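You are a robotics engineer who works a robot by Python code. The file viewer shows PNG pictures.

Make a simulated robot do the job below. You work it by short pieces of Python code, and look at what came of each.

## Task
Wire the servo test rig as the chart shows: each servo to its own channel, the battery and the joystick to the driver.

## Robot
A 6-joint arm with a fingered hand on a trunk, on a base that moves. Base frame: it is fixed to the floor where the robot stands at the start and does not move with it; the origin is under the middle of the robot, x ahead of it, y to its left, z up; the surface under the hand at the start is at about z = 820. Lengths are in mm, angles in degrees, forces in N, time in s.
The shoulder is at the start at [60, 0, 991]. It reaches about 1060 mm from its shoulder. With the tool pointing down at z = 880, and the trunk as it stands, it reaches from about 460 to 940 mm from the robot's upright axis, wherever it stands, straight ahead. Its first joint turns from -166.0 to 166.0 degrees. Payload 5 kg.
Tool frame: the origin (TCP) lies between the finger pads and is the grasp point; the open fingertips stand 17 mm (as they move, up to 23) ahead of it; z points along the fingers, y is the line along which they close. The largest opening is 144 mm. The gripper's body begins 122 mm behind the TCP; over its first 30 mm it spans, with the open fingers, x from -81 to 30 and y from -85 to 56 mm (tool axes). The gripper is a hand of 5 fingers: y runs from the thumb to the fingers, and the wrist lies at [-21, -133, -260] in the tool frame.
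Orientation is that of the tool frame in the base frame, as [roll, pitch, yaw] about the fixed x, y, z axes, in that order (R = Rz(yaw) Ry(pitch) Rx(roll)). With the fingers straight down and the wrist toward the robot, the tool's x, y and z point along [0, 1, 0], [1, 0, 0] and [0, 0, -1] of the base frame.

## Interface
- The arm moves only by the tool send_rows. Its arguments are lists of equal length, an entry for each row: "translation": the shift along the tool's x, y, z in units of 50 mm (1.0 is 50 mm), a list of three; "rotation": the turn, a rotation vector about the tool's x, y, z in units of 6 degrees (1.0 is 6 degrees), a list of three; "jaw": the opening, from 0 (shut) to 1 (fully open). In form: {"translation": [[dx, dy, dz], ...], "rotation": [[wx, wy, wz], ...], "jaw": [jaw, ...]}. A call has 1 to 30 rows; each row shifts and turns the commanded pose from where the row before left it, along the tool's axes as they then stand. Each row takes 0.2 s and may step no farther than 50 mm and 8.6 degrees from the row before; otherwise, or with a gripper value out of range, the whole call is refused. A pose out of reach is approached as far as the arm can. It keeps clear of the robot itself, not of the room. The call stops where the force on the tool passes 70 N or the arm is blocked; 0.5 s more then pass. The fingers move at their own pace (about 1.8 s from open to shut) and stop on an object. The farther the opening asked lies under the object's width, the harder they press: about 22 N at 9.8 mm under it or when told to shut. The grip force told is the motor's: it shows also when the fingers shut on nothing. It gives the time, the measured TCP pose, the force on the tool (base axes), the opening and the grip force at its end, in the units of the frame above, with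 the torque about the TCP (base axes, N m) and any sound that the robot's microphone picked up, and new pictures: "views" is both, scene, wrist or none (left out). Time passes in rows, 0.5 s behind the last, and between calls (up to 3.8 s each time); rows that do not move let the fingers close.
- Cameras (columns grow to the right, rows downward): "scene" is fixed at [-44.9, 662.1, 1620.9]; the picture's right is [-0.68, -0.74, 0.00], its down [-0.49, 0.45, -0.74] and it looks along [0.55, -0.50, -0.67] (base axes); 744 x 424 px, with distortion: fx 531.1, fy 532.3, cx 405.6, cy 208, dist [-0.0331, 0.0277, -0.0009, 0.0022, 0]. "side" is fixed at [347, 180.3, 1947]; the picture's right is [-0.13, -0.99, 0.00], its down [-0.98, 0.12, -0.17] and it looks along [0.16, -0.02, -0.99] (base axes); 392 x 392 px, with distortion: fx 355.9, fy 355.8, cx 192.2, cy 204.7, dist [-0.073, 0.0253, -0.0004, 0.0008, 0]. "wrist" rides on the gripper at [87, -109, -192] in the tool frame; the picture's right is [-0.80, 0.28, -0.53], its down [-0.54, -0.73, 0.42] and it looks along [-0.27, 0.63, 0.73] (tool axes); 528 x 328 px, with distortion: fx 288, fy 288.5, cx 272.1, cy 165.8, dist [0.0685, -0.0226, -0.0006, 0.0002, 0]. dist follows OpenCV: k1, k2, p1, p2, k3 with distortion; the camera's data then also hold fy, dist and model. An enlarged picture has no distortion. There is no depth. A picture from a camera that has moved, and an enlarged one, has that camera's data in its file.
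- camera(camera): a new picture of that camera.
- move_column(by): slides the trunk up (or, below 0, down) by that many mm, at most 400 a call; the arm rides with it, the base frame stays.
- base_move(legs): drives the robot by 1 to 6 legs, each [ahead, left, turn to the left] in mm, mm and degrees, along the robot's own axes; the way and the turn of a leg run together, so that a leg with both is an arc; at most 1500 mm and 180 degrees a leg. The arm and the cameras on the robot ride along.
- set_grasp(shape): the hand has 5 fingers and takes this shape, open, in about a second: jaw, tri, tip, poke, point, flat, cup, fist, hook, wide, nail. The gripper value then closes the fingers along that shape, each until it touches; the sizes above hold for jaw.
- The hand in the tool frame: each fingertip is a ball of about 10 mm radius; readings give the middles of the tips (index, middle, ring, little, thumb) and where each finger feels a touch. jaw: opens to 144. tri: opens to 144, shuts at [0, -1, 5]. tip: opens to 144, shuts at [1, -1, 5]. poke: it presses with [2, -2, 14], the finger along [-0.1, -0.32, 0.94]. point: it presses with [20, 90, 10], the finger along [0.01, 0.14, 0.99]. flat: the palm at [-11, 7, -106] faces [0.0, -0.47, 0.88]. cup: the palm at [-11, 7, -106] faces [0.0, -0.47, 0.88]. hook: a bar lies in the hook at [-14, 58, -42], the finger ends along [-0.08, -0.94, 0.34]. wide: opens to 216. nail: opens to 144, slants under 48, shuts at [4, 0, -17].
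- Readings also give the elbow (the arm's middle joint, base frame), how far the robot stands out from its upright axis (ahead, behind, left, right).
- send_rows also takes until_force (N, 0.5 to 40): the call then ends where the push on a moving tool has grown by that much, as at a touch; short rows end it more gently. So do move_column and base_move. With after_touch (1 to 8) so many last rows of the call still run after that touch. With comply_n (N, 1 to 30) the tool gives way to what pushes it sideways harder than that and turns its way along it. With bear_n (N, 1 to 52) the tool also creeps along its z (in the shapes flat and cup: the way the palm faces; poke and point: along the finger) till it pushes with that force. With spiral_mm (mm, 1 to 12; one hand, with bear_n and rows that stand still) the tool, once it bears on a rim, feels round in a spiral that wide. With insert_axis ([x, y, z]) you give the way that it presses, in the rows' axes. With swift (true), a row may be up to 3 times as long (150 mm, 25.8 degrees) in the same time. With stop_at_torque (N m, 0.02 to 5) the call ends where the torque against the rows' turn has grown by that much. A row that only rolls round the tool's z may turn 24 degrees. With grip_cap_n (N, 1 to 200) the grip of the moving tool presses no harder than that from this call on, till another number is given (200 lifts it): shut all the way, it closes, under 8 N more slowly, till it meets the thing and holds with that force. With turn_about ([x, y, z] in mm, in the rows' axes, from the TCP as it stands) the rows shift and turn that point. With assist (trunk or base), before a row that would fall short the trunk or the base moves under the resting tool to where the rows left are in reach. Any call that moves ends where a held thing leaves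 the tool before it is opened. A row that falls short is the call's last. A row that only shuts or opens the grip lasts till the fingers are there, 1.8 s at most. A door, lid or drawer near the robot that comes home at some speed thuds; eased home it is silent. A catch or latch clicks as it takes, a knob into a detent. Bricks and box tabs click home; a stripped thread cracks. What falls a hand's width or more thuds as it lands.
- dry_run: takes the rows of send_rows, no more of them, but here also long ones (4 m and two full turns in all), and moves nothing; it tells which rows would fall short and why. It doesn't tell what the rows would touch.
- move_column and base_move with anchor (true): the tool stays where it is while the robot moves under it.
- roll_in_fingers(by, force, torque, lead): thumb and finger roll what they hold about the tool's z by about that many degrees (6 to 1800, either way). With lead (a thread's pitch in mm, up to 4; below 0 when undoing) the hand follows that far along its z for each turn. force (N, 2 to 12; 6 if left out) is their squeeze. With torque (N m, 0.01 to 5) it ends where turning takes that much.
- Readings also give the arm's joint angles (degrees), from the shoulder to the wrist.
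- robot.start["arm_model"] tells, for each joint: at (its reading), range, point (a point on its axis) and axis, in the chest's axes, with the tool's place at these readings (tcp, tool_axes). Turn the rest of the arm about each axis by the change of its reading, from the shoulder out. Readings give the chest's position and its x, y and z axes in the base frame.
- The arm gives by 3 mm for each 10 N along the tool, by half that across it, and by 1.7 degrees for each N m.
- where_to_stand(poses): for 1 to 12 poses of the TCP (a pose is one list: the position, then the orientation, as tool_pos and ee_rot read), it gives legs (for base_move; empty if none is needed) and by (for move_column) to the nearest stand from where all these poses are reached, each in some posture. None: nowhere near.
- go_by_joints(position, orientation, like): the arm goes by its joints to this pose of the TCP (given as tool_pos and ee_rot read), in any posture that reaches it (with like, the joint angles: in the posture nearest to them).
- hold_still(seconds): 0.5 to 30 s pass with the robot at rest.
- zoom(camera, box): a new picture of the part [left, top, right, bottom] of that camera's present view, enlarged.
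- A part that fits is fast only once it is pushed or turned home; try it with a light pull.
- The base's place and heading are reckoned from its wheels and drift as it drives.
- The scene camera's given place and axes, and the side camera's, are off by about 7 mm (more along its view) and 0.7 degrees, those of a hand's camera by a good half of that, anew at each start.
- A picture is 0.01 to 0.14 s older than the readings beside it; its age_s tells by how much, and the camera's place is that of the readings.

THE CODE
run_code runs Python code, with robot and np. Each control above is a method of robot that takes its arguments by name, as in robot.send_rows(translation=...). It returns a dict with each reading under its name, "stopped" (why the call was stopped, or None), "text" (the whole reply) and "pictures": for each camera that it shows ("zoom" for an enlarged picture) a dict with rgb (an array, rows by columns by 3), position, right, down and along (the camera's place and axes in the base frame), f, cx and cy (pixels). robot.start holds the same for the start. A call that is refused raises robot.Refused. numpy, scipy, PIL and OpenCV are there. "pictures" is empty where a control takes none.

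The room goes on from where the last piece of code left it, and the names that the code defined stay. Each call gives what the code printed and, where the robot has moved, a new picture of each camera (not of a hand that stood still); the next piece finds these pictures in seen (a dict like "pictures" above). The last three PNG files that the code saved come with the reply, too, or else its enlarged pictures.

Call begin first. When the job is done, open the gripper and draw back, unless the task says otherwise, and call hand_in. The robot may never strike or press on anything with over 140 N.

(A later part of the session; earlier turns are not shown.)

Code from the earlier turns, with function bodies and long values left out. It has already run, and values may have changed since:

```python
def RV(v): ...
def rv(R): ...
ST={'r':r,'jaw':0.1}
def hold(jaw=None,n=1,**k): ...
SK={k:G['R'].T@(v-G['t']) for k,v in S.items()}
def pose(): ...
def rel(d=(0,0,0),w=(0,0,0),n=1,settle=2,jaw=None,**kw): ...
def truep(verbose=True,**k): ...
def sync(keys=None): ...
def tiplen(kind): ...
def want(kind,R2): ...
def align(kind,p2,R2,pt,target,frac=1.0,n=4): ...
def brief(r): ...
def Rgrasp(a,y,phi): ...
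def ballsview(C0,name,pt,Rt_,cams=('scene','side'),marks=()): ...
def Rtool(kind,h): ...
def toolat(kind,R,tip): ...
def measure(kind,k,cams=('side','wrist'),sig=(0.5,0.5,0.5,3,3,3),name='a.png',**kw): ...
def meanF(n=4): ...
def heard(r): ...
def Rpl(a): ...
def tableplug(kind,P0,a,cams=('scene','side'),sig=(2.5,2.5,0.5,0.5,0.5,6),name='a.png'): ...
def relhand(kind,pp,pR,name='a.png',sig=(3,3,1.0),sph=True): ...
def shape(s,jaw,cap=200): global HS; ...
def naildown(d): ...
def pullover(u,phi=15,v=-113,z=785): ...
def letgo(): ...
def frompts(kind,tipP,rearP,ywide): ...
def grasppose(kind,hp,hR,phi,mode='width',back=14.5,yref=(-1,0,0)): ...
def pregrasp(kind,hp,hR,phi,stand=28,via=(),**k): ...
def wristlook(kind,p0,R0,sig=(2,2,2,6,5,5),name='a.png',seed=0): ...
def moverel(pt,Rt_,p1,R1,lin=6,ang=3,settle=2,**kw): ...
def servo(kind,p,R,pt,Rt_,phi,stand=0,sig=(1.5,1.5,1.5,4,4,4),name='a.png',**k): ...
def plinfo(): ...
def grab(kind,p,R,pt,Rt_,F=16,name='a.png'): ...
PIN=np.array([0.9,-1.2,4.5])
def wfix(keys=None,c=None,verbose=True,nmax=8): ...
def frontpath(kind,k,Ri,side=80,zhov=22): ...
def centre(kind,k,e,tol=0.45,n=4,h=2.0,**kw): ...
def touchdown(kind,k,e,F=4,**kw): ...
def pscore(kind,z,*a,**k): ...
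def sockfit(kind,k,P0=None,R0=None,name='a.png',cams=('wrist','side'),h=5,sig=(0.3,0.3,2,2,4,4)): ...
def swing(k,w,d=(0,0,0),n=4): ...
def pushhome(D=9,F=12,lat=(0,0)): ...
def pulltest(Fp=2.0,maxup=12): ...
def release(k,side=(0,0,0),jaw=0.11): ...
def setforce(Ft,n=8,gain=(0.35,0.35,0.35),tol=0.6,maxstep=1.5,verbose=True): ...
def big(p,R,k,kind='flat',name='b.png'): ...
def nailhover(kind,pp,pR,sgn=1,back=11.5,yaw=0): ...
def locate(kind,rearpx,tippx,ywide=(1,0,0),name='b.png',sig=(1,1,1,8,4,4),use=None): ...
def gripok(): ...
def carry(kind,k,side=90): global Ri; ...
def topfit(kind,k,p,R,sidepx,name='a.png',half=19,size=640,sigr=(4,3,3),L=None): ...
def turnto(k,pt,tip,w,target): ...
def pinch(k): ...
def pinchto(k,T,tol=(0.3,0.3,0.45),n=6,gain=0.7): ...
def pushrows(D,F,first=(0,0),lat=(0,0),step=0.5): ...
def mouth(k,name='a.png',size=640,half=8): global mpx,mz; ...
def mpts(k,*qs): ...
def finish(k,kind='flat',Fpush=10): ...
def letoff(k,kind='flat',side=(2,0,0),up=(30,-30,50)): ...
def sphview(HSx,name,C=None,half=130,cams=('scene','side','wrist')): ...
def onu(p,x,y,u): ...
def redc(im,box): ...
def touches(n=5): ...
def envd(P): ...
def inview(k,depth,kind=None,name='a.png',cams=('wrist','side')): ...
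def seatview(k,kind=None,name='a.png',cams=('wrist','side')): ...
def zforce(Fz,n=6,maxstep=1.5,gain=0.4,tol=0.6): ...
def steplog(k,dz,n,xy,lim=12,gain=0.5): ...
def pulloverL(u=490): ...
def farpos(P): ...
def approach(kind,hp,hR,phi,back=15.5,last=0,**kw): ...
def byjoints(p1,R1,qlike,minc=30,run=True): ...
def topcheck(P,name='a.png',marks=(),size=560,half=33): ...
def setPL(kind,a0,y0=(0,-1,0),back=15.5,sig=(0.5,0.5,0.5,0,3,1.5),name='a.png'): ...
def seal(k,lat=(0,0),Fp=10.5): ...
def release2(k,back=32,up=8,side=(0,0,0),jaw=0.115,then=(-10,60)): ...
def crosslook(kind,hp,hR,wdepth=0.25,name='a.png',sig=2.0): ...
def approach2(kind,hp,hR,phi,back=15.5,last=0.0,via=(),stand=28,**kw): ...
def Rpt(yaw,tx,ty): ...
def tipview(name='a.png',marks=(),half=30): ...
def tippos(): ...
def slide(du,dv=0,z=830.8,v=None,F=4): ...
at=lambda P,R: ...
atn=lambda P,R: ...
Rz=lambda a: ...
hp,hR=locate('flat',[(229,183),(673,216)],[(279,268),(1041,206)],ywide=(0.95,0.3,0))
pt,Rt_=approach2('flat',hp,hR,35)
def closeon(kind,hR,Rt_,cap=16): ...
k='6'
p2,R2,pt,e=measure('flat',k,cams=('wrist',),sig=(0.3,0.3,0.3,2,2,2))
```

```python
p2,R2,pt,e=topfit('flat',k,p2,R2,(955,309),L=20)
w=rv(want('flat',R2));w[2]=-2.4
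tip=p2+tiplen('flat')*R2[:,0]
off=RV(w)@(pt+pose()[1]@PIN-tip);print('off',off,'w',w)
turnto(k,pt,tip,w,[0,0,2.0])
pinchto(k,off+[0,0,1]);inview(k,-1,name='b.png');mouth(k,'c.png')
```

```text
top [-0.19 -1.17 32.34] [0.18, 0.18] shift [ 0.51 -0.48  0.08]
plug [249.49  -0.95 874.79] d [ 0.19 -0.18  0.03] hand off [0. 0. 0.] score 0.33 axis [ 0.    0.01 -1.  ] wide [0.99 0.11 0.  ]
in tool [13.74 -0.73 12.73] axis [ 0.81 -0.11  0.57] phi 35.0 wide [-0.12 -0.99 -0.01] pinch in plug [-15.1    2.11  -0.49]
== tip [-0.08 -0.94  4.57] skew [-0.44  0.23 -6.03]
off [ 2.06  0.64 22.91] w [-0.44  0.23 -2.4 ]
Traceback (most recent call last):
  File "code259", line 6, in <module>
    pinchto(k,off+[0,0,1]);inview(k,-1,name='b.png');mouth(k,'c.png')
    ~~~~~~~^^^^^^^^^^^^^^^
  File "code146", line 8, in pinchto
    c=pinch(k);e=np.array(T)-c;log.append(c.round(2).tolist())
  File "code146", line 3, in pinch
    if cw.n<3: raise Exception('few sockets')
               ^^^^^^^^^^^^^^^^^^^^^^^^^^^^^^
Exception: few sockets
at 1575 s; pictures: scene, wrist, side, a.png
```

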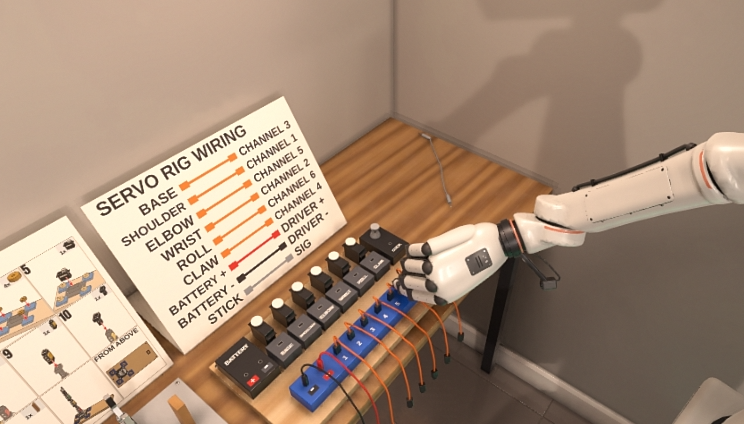

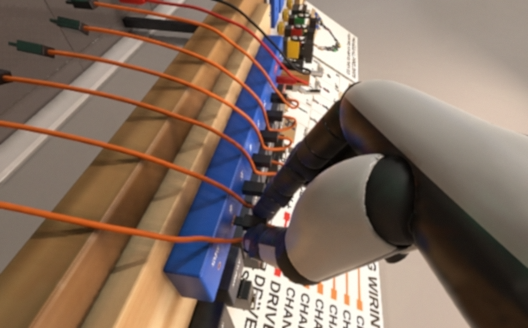

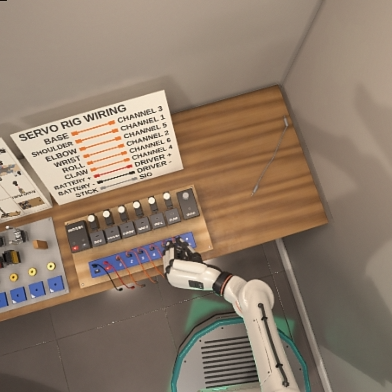

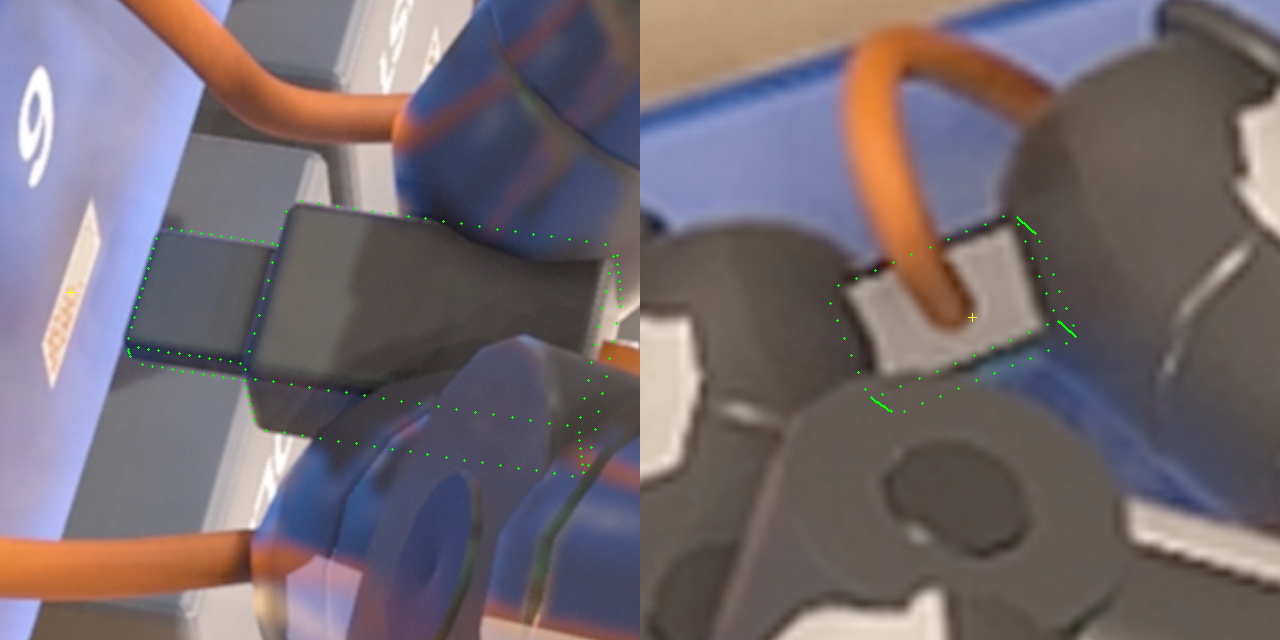

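```python
def pinch(k):
    pt,Rt_,cw=truep(verbose=False)
    if cw.n<2: raise Exception('few sockets')
    return pt+Rt_@PIN-SK[k]
truep();pinchto(k,off+[0,0,1]);inview(k,-1,name='b.png');mouth(k,'c.png')
```

```text
wfix ['SIG', 'CLAW'] of 6 [-1.   -0.15  1.02  0.02  0.02 -0.02]
true [250.58  -1.49 889.63] minus reading [-2.29  2.34  0.95] [-0.25 -0.1  -0.15]
pinchto [[1.8, 1.65, 23.8], [2.44, 0.36, 25.14], [1.7, 0.15, 24.18], [2.86, 0.49, 24.3], [1.98, 0.86, 23.41], [1.97, 0.8, 23.37]]
pinch rel socket [ 1.99  0.82 23.37] n 2
at 1579 s; pictures: scene, wrist, side, b.png, c.png
```

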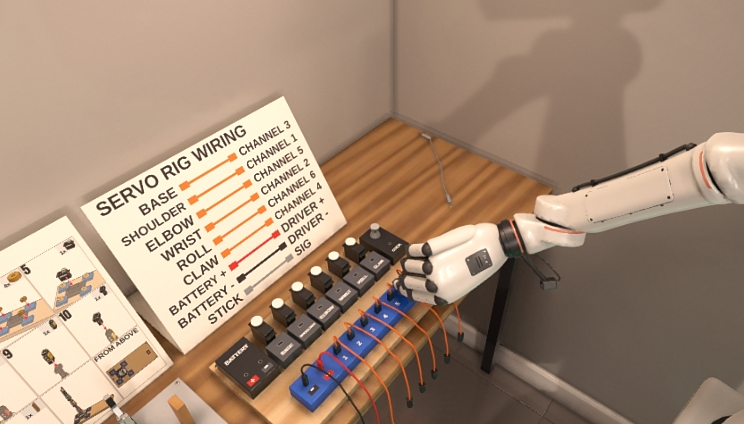

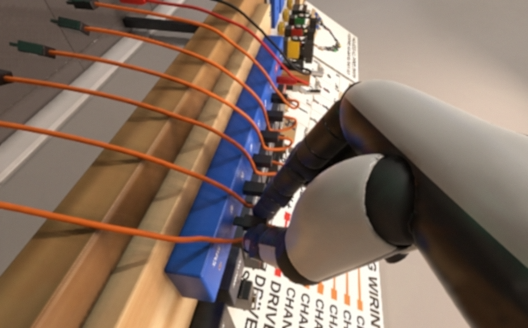

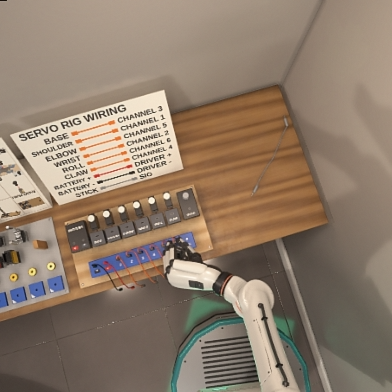

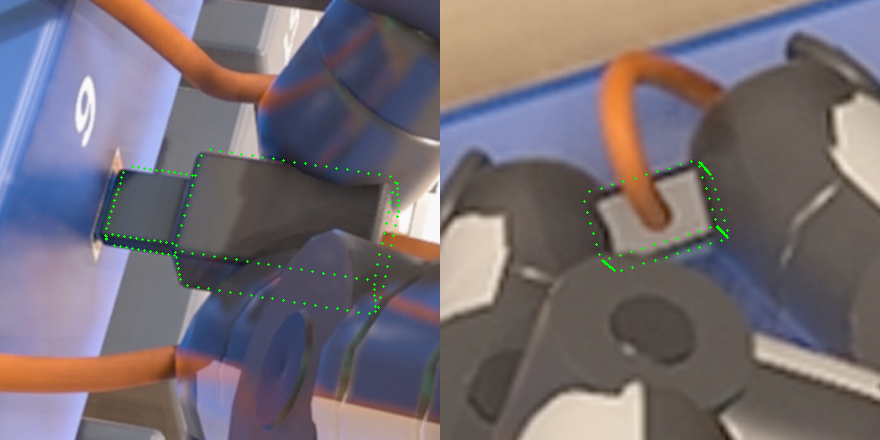

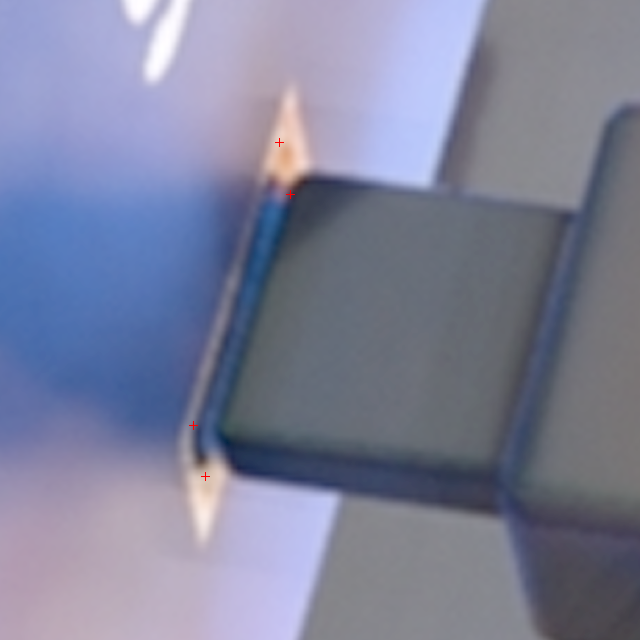

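```python
h,F=pushrows(11,9,first=(-0.35,-0.25));inview(k,7.8,name='b.png');mouth(k,'c.png')
```

```text
push stopped in row 19: t [] [-2.23  0.43  3.12]
pinch rel socket [ 2.1  -0.22 20.4 ] n 2
at 1585 s; pictures: scene, wrist, side, b.png, c.png
```

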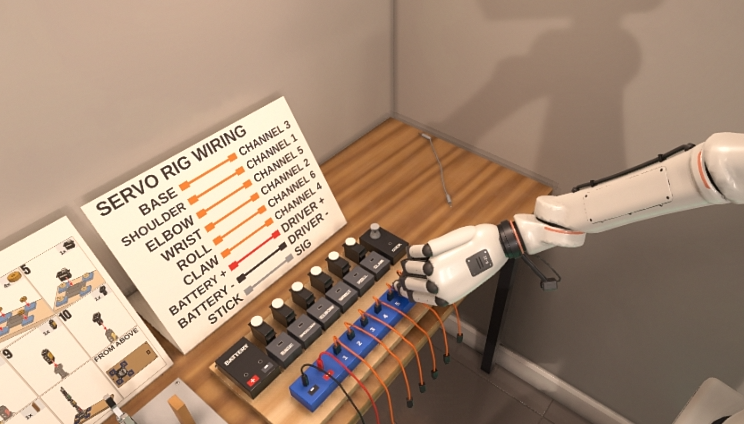

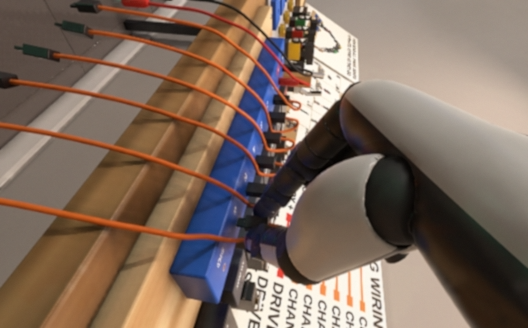

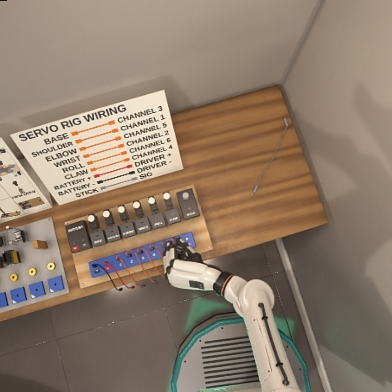

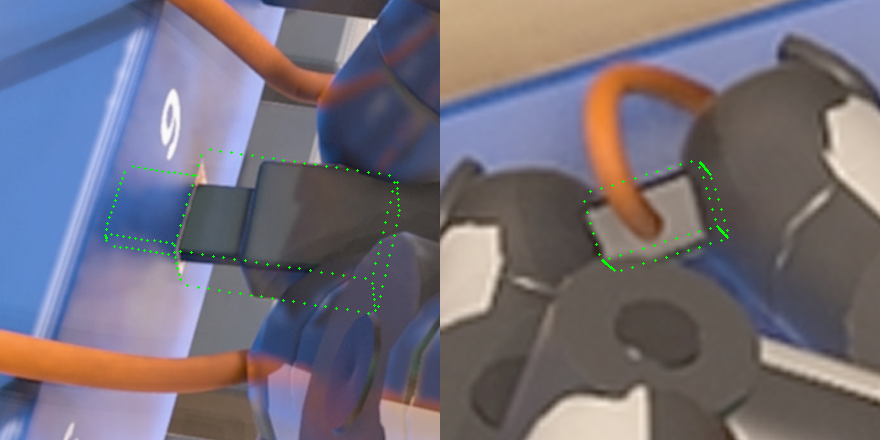

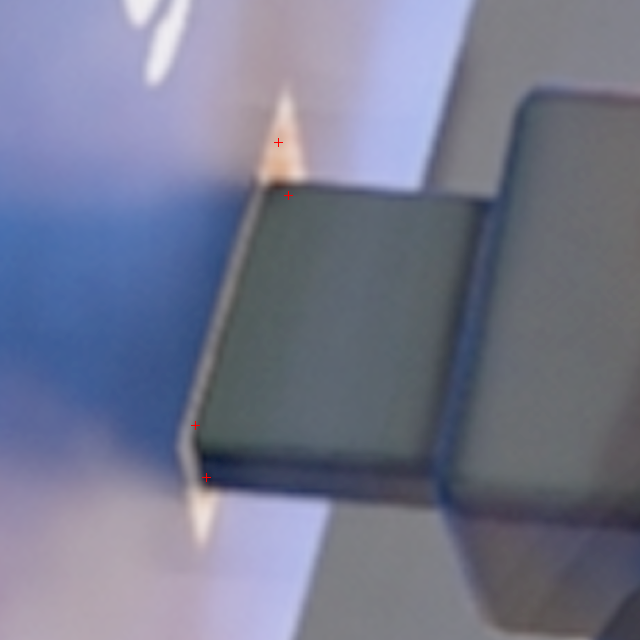

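```python
r=rel([-1.2,0,0.3],n=2);print(meanF(3));mouth(k,'a.png')
h,F=pushrows(9,8,first=(0,0));inview(k,7.8,name='b.png');mouth(k,'c.png')
```

```text
[-0.31 -0.01  3.2 ]
push stopped in row 14: t [] [-0.99 -0.09  3.59]
pinch rel socket [ 0.53  0.2  18.73] n 2
at 1591 s; pictures: scene, wrist, side, a.png, b.png, c.png
```

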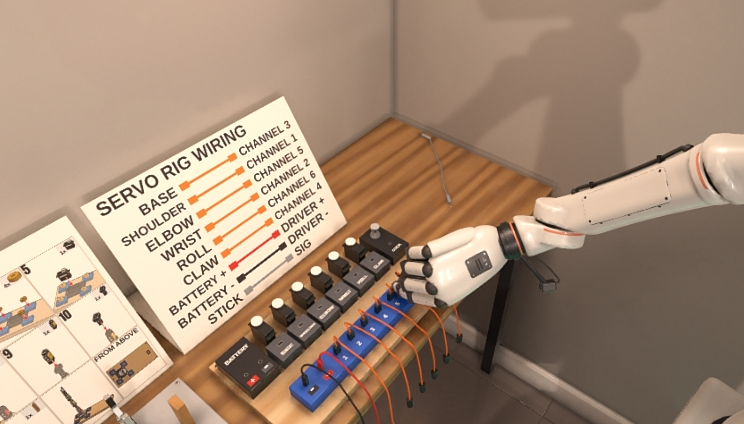

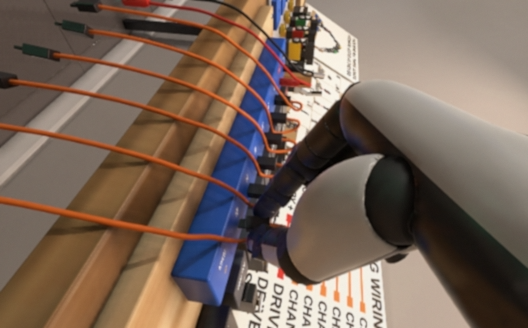

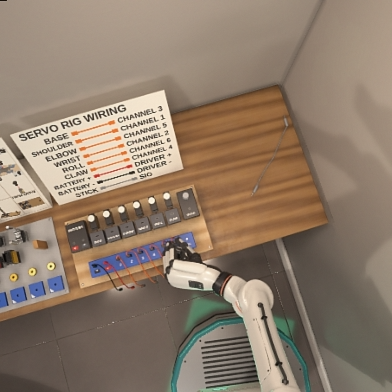

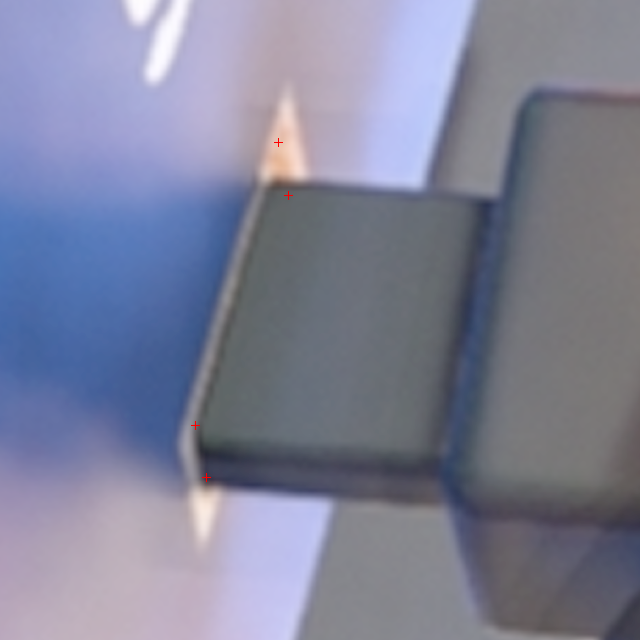

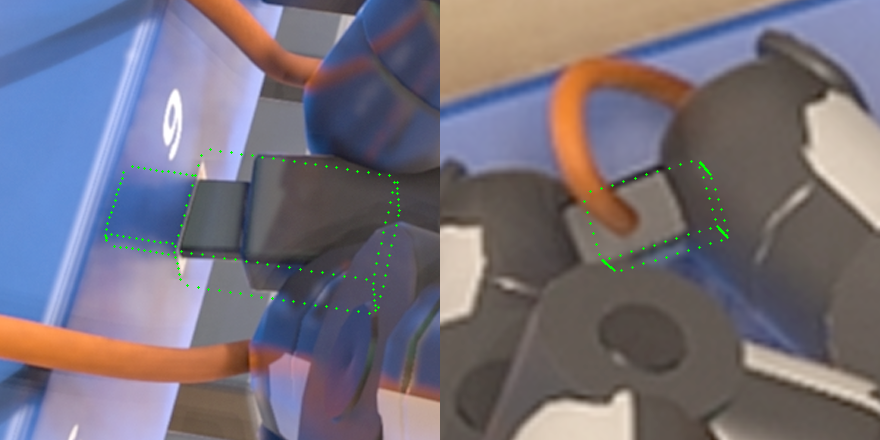

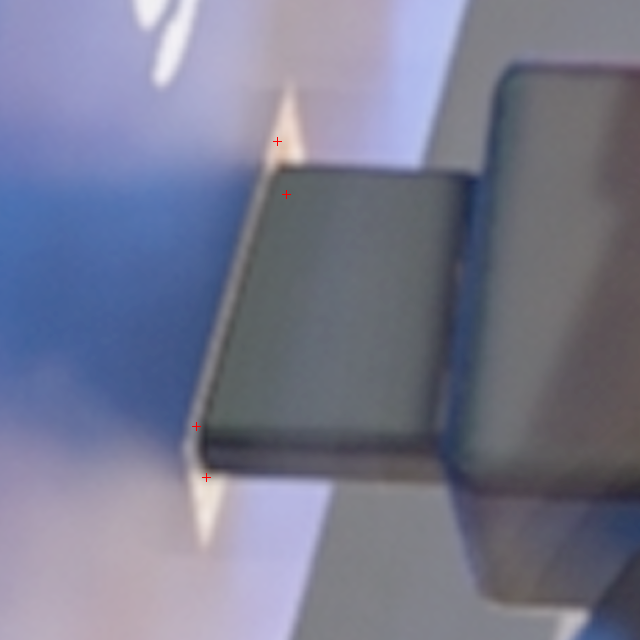

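```python
zforce(1.5,n=3,tol=0.7)
r=rel([1.6,0,0],n=2);print(meanF(3));inview(k,1.8,name='b.png');mouth(k,'c.png')
```

```text
zforce 1.5 [[-0.7, -0.0, 3.9], [-1.5, -0.2, 3.6], [-2.2, 0.0, 2.2]] []
[-2.48 -0.09  2.08]
pinch rel socket [ 2.52  0.94 19.8 ] n 2
at 1595 s; pictures: scene, wrist, side, b.png, c.png
```

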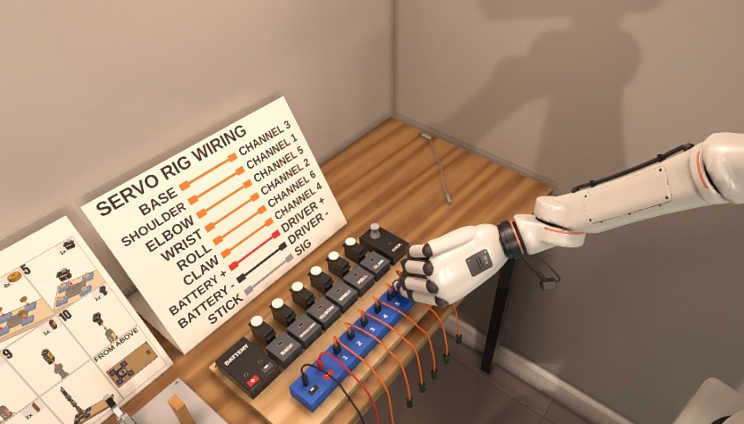

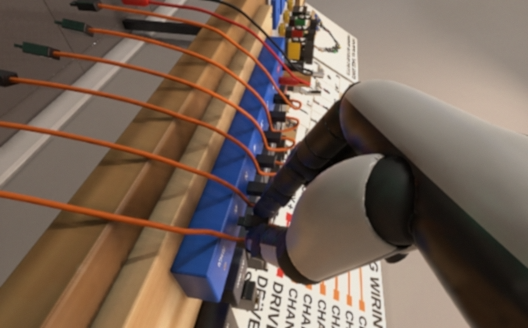

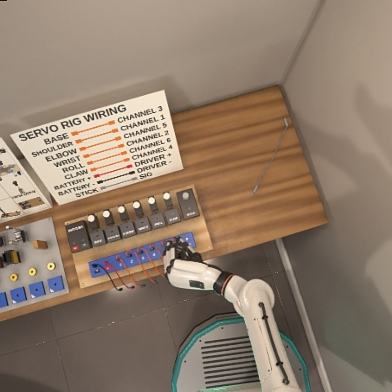

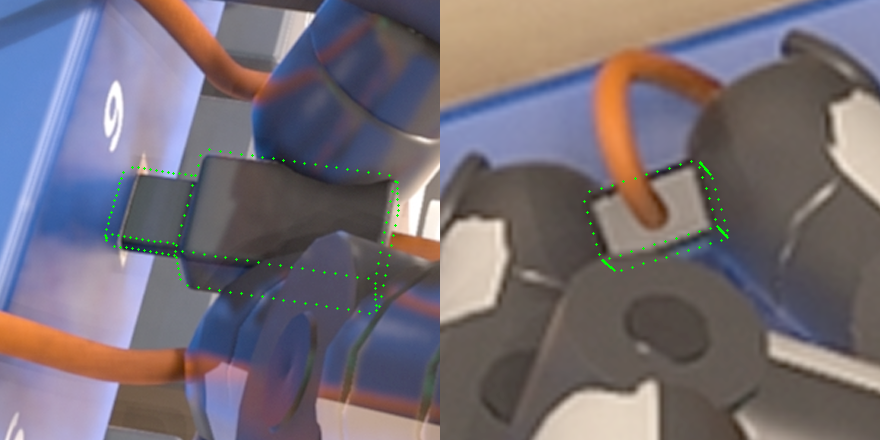

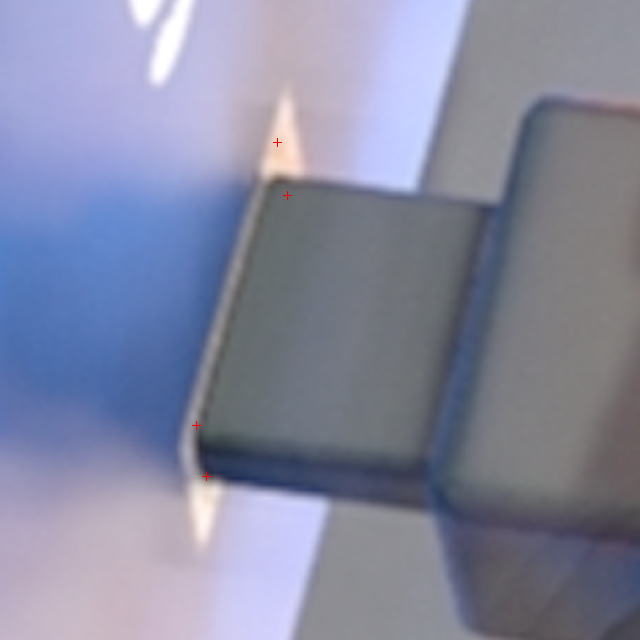

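```python
r=rel([-0.9,0,2.2],n=2);print(meanF(3));inview(k,0.5,name='b.png');mouth(k,'c.png')
```

```text
[-0.1  -0.26 -0.26]
pinch rel socket [ 2.82  0.6  21.37] n 2
at 1597 s; pictures: scene, wrist, side, b.png, c.png
```

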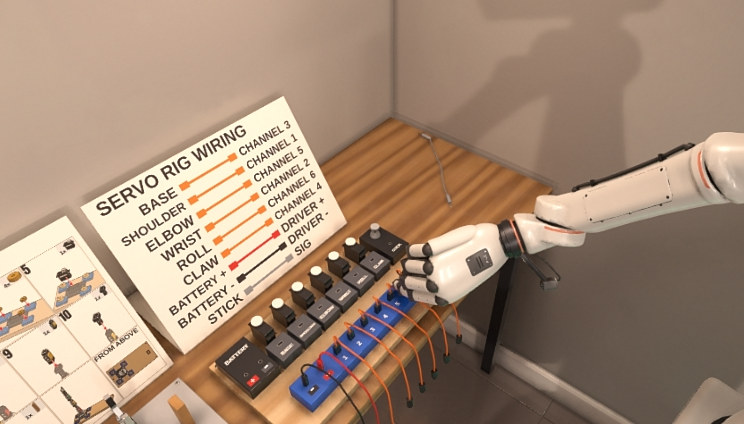

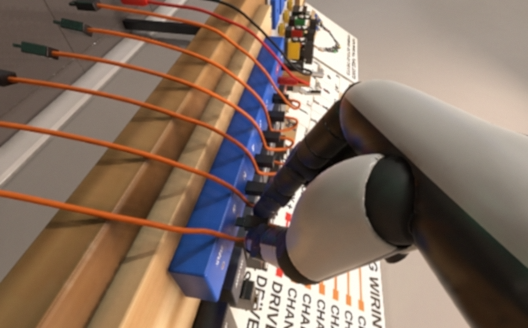

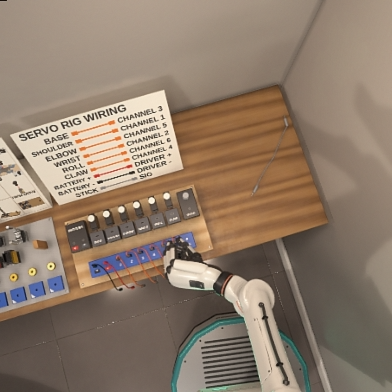

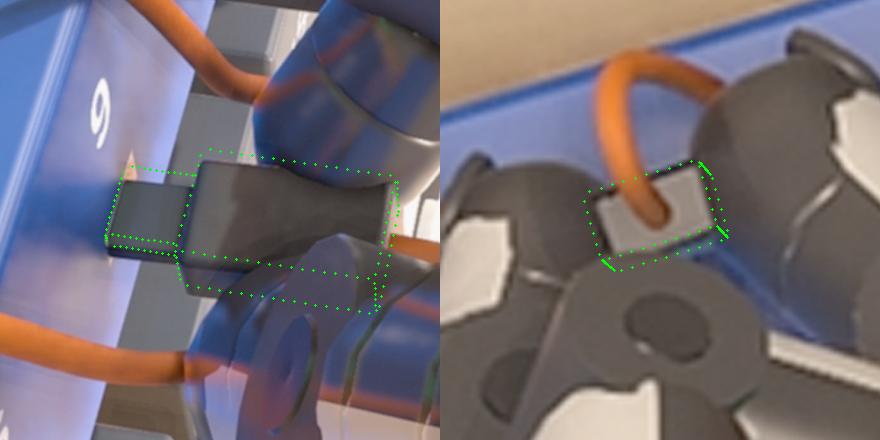

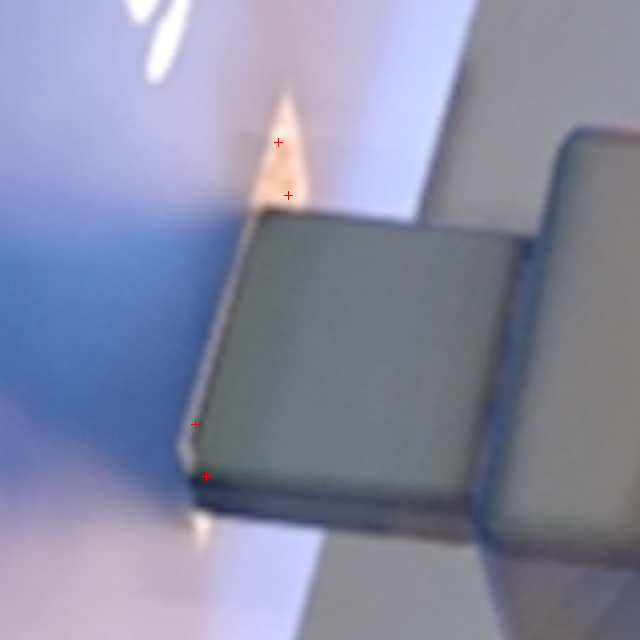

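```python
r=rel([-0.2,0,0.6],w=[0,3,0],n=3);print(meanF(2));inview(k,0,name='b.png');mouth(k,'c.png')
```

```text
[-0.06 -0.35 -0.31]
pinch rel socket [ 2.01  1.61 22.07] n 2
at 1599 s; pictures: scene, wrist, side, b.png, c.png
```

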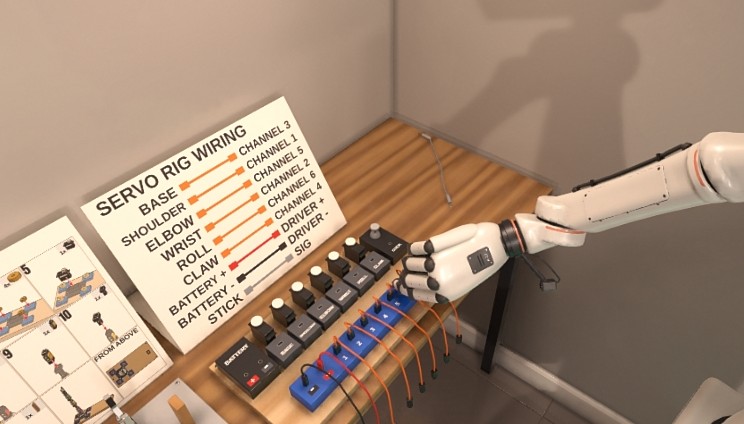

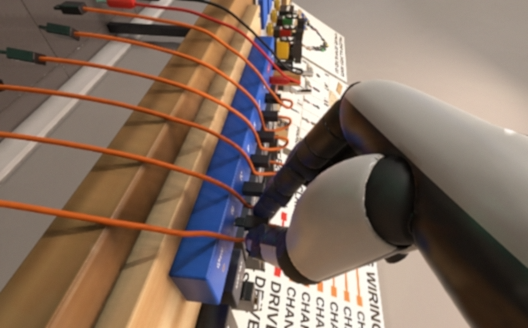

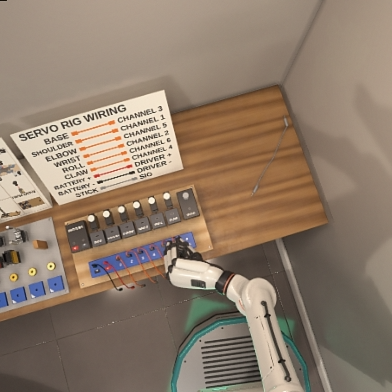

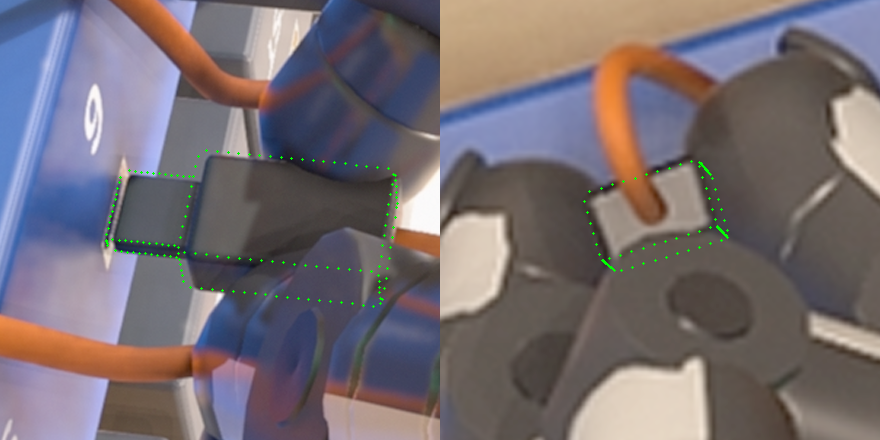

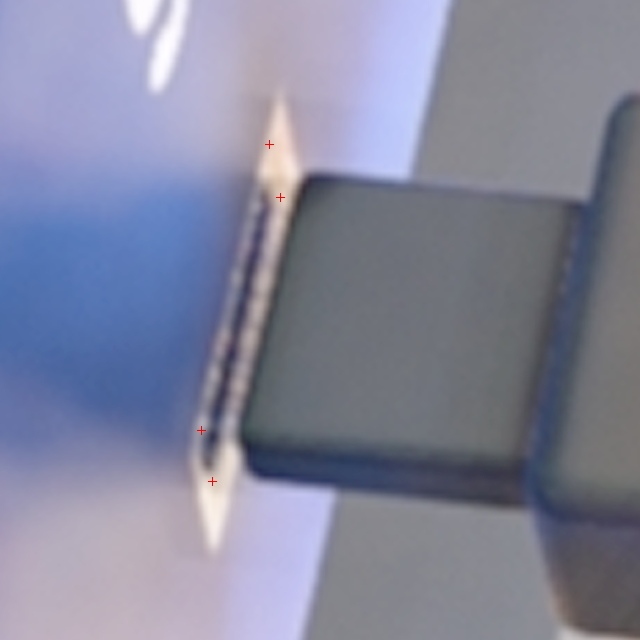

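```python
r=rel([-0.1,-0.55,-1.2],n=2);mouth(k,'a.png');print(meanF(2))
h,F=pushrows(11,8,first=(0,0));inview(k,7.8,name='b.png');mouth(k,'c.png')
```

```text
[0.26 0.28 0.85]
push stopped in row 20: t [] [-0.24  0.18  2.7 ]
pinch rel socket [ 1.47  0.51 16.8 ] n 2
at 1606 s; pictures: scene, wrist, side, a.png, b.png, c.png
```

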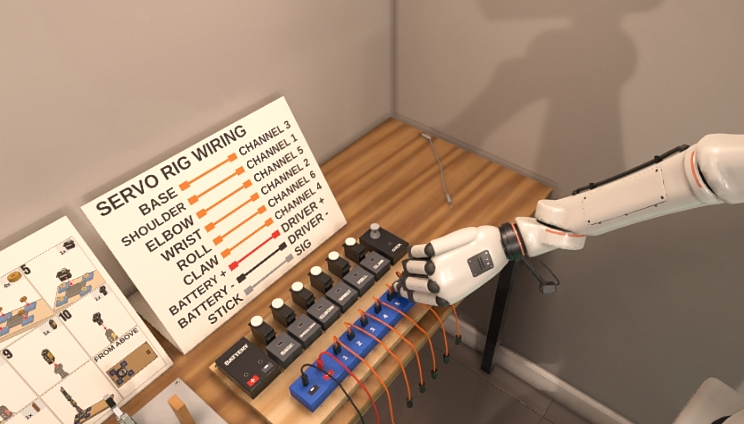

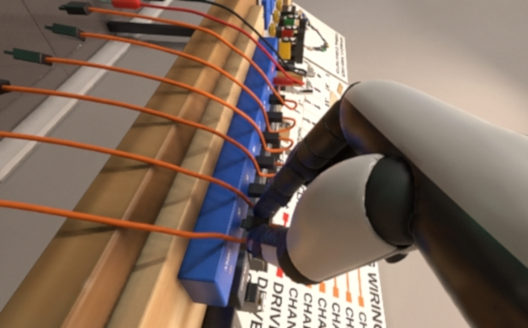

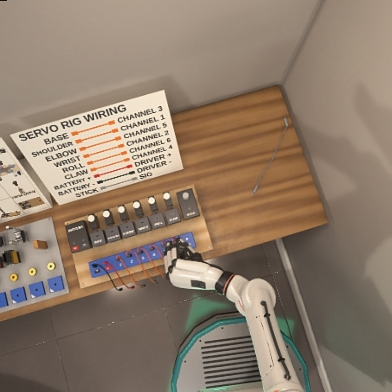

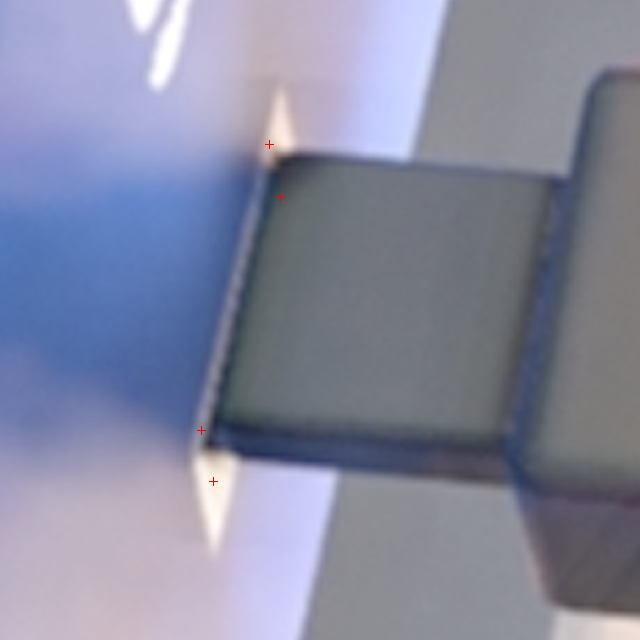

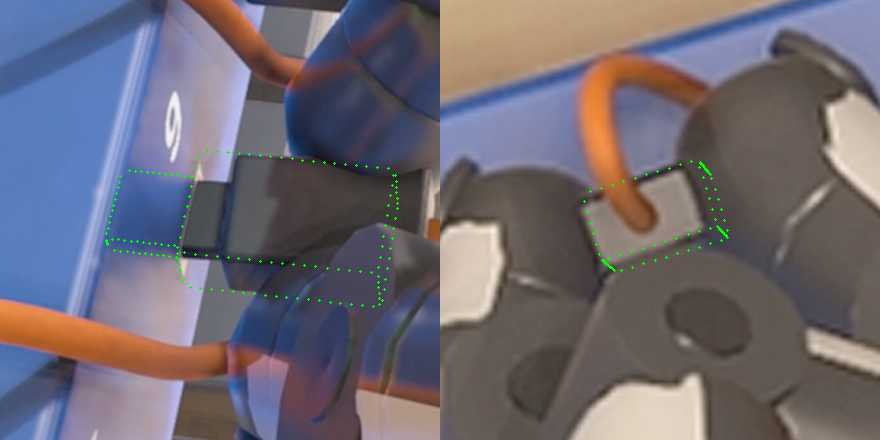

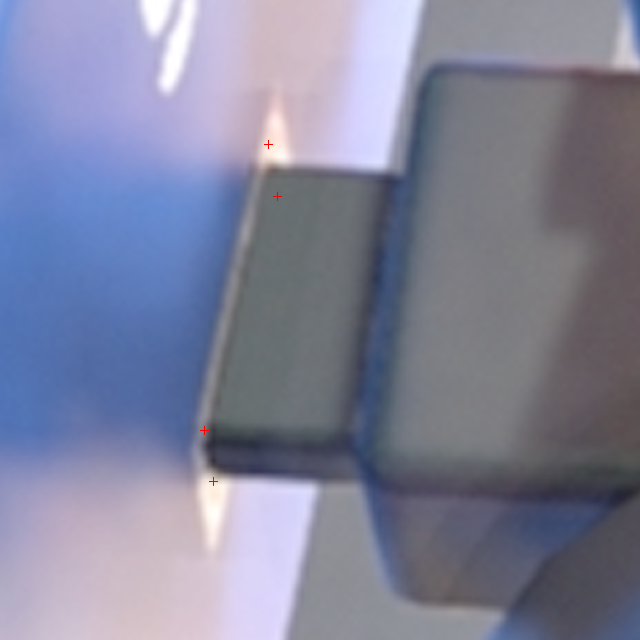

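```python
h,F=pushrows(8,9,first=(0.6,0),lat=(0.3,0));seatview(k,name='b.png');mouth(k,'c.png')
```

```text
push stopped in row 13: t [] [-0.25 -0.8   3.7 ]
at 1610 s; pictures: scene, wrist, side, b.png, c.png
```

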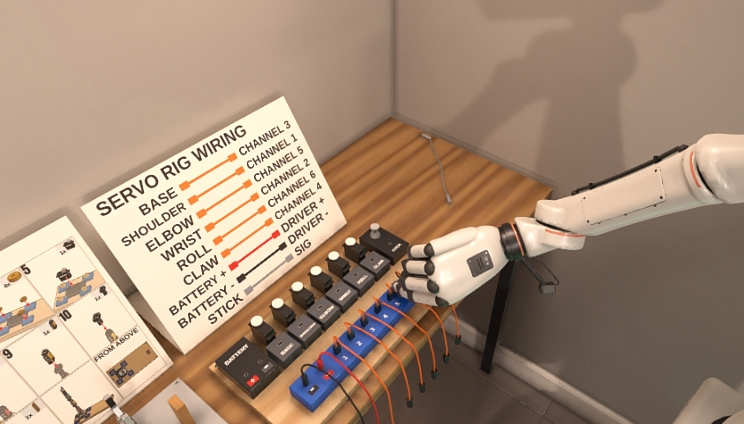

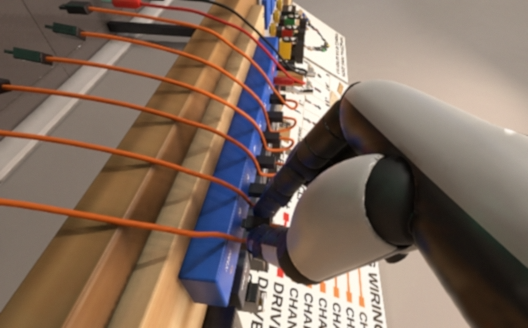

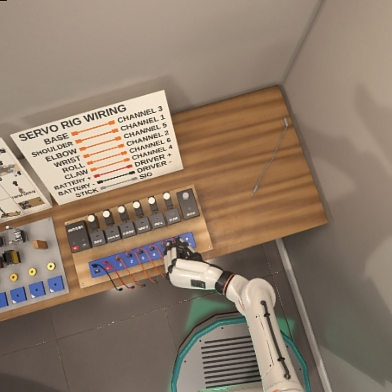

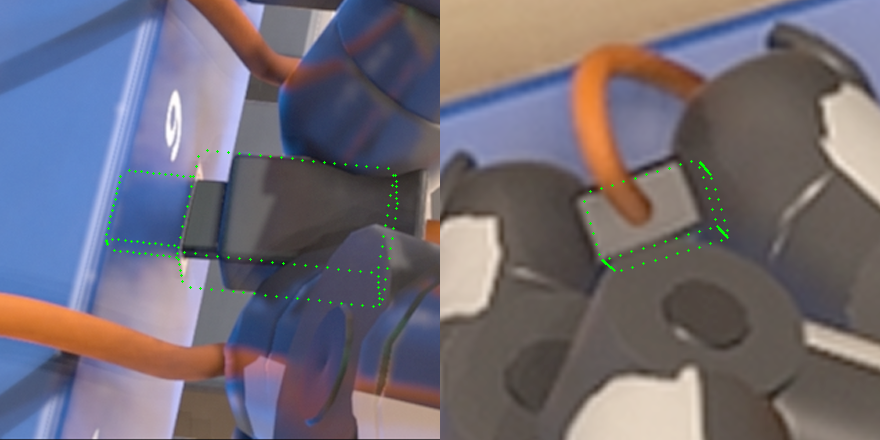

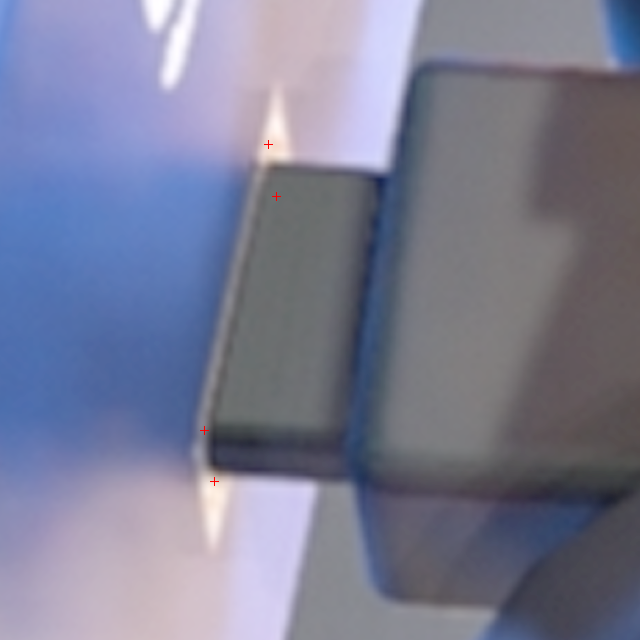

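```python
r=rel([1.3,-1.0,-0.5],n=2);print(meanF(3));seatview(k,name='a.png')
zforce(10.5,n=6,maxstep=1.5,tol=1.0);seatview(k,name='b.png');mouth(k,'c.png')
```

```text
[-1.38  0.56  4.9 ]
zforce 10.5 [[-1.5, 0.4, 4.9], [-2.0, 1.0, 8.1], [-3.0, 0.9, 9.1], [-2.6, 0.8, 8.9], [-2.9, 0.3, 8.9], [-3.6, 0.9, 9.3]] []
at 1618 s; pictures: scene, wrist, side, a.png, b.png, c.png
```

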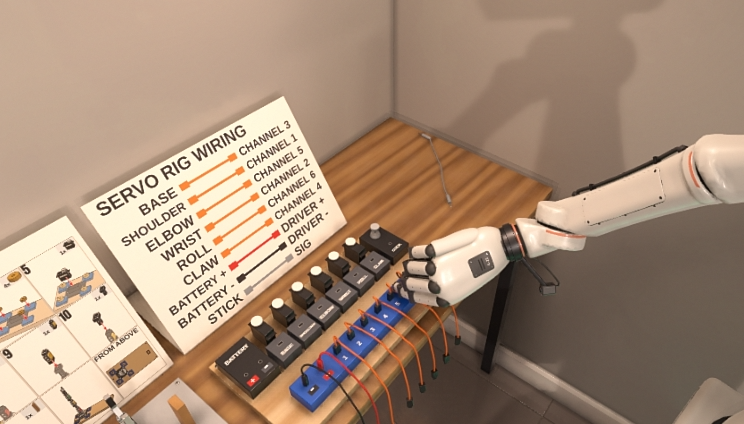

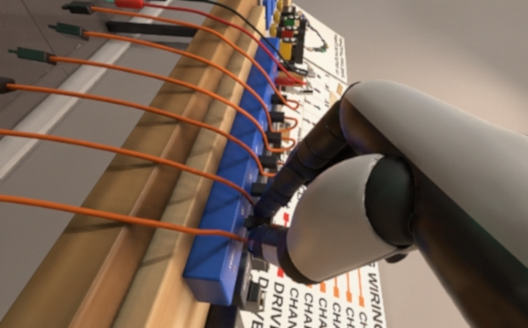

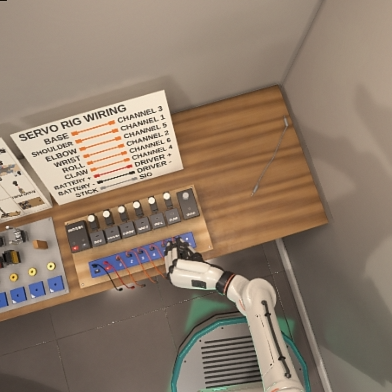

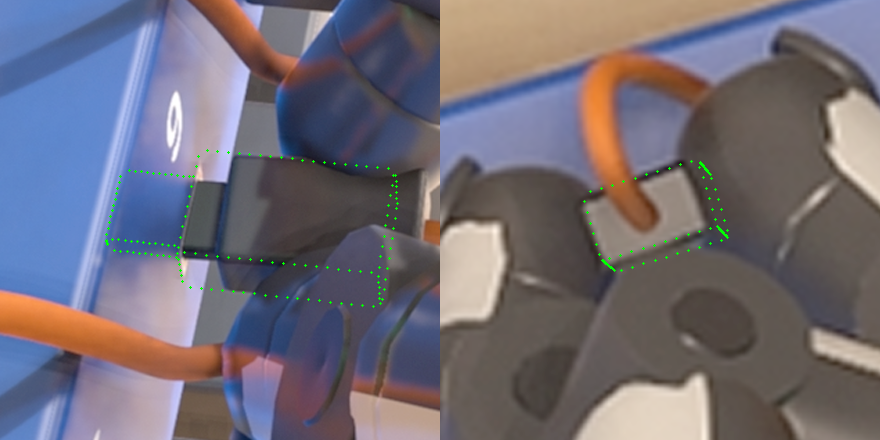

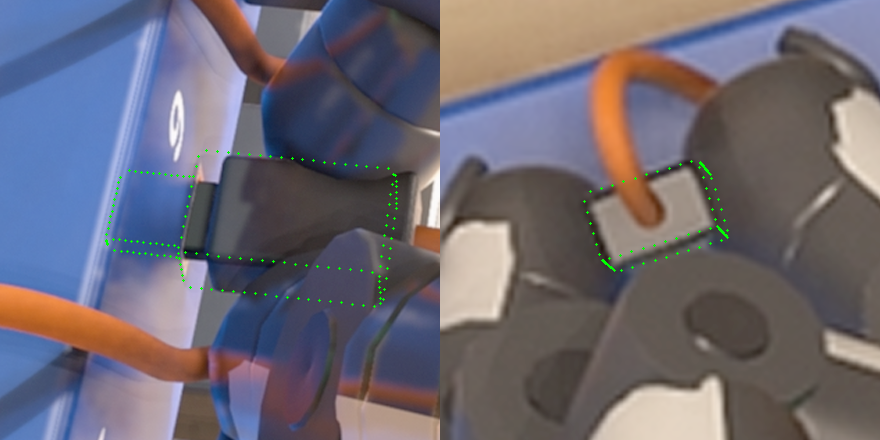

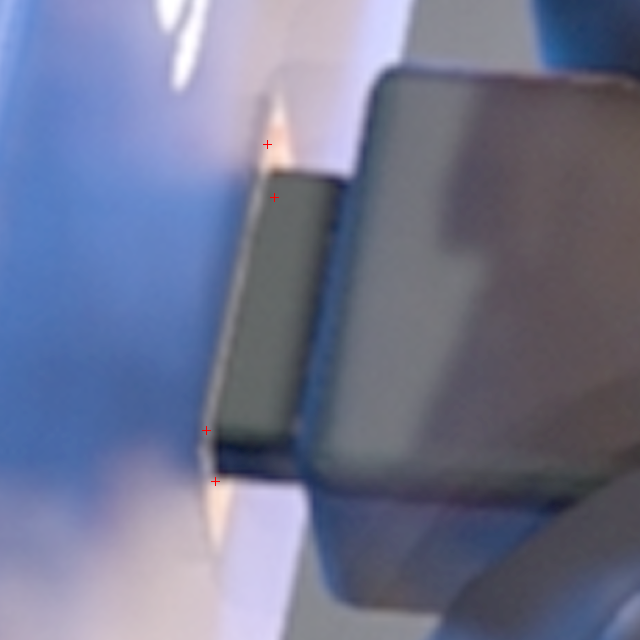

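```python
r=hold(0.0,n=1,grip_cap_n=19)
r=rel([-1.3,0.4,0.0],w=[0,0,-3],n=3);print(heard(r),meanF(3),heard(ST['r']))
zforce(11,n=5,maxstep=1.0,tol=1.0);seatview(k,name='b.png');mouth(k,'c.png')
```

```text
['heard: snap'] [-0.79 -0.19  7.01] []
zforce 11 [[-0.6, 0.2, 7.0], [-1.1, 0.5, 7.2], [-0.9, -0.3, 8.3], [-1.1, -1.0, 10.3]] []
at 1625 s; pictures: scene, wrist, side, b.png, c.png
```

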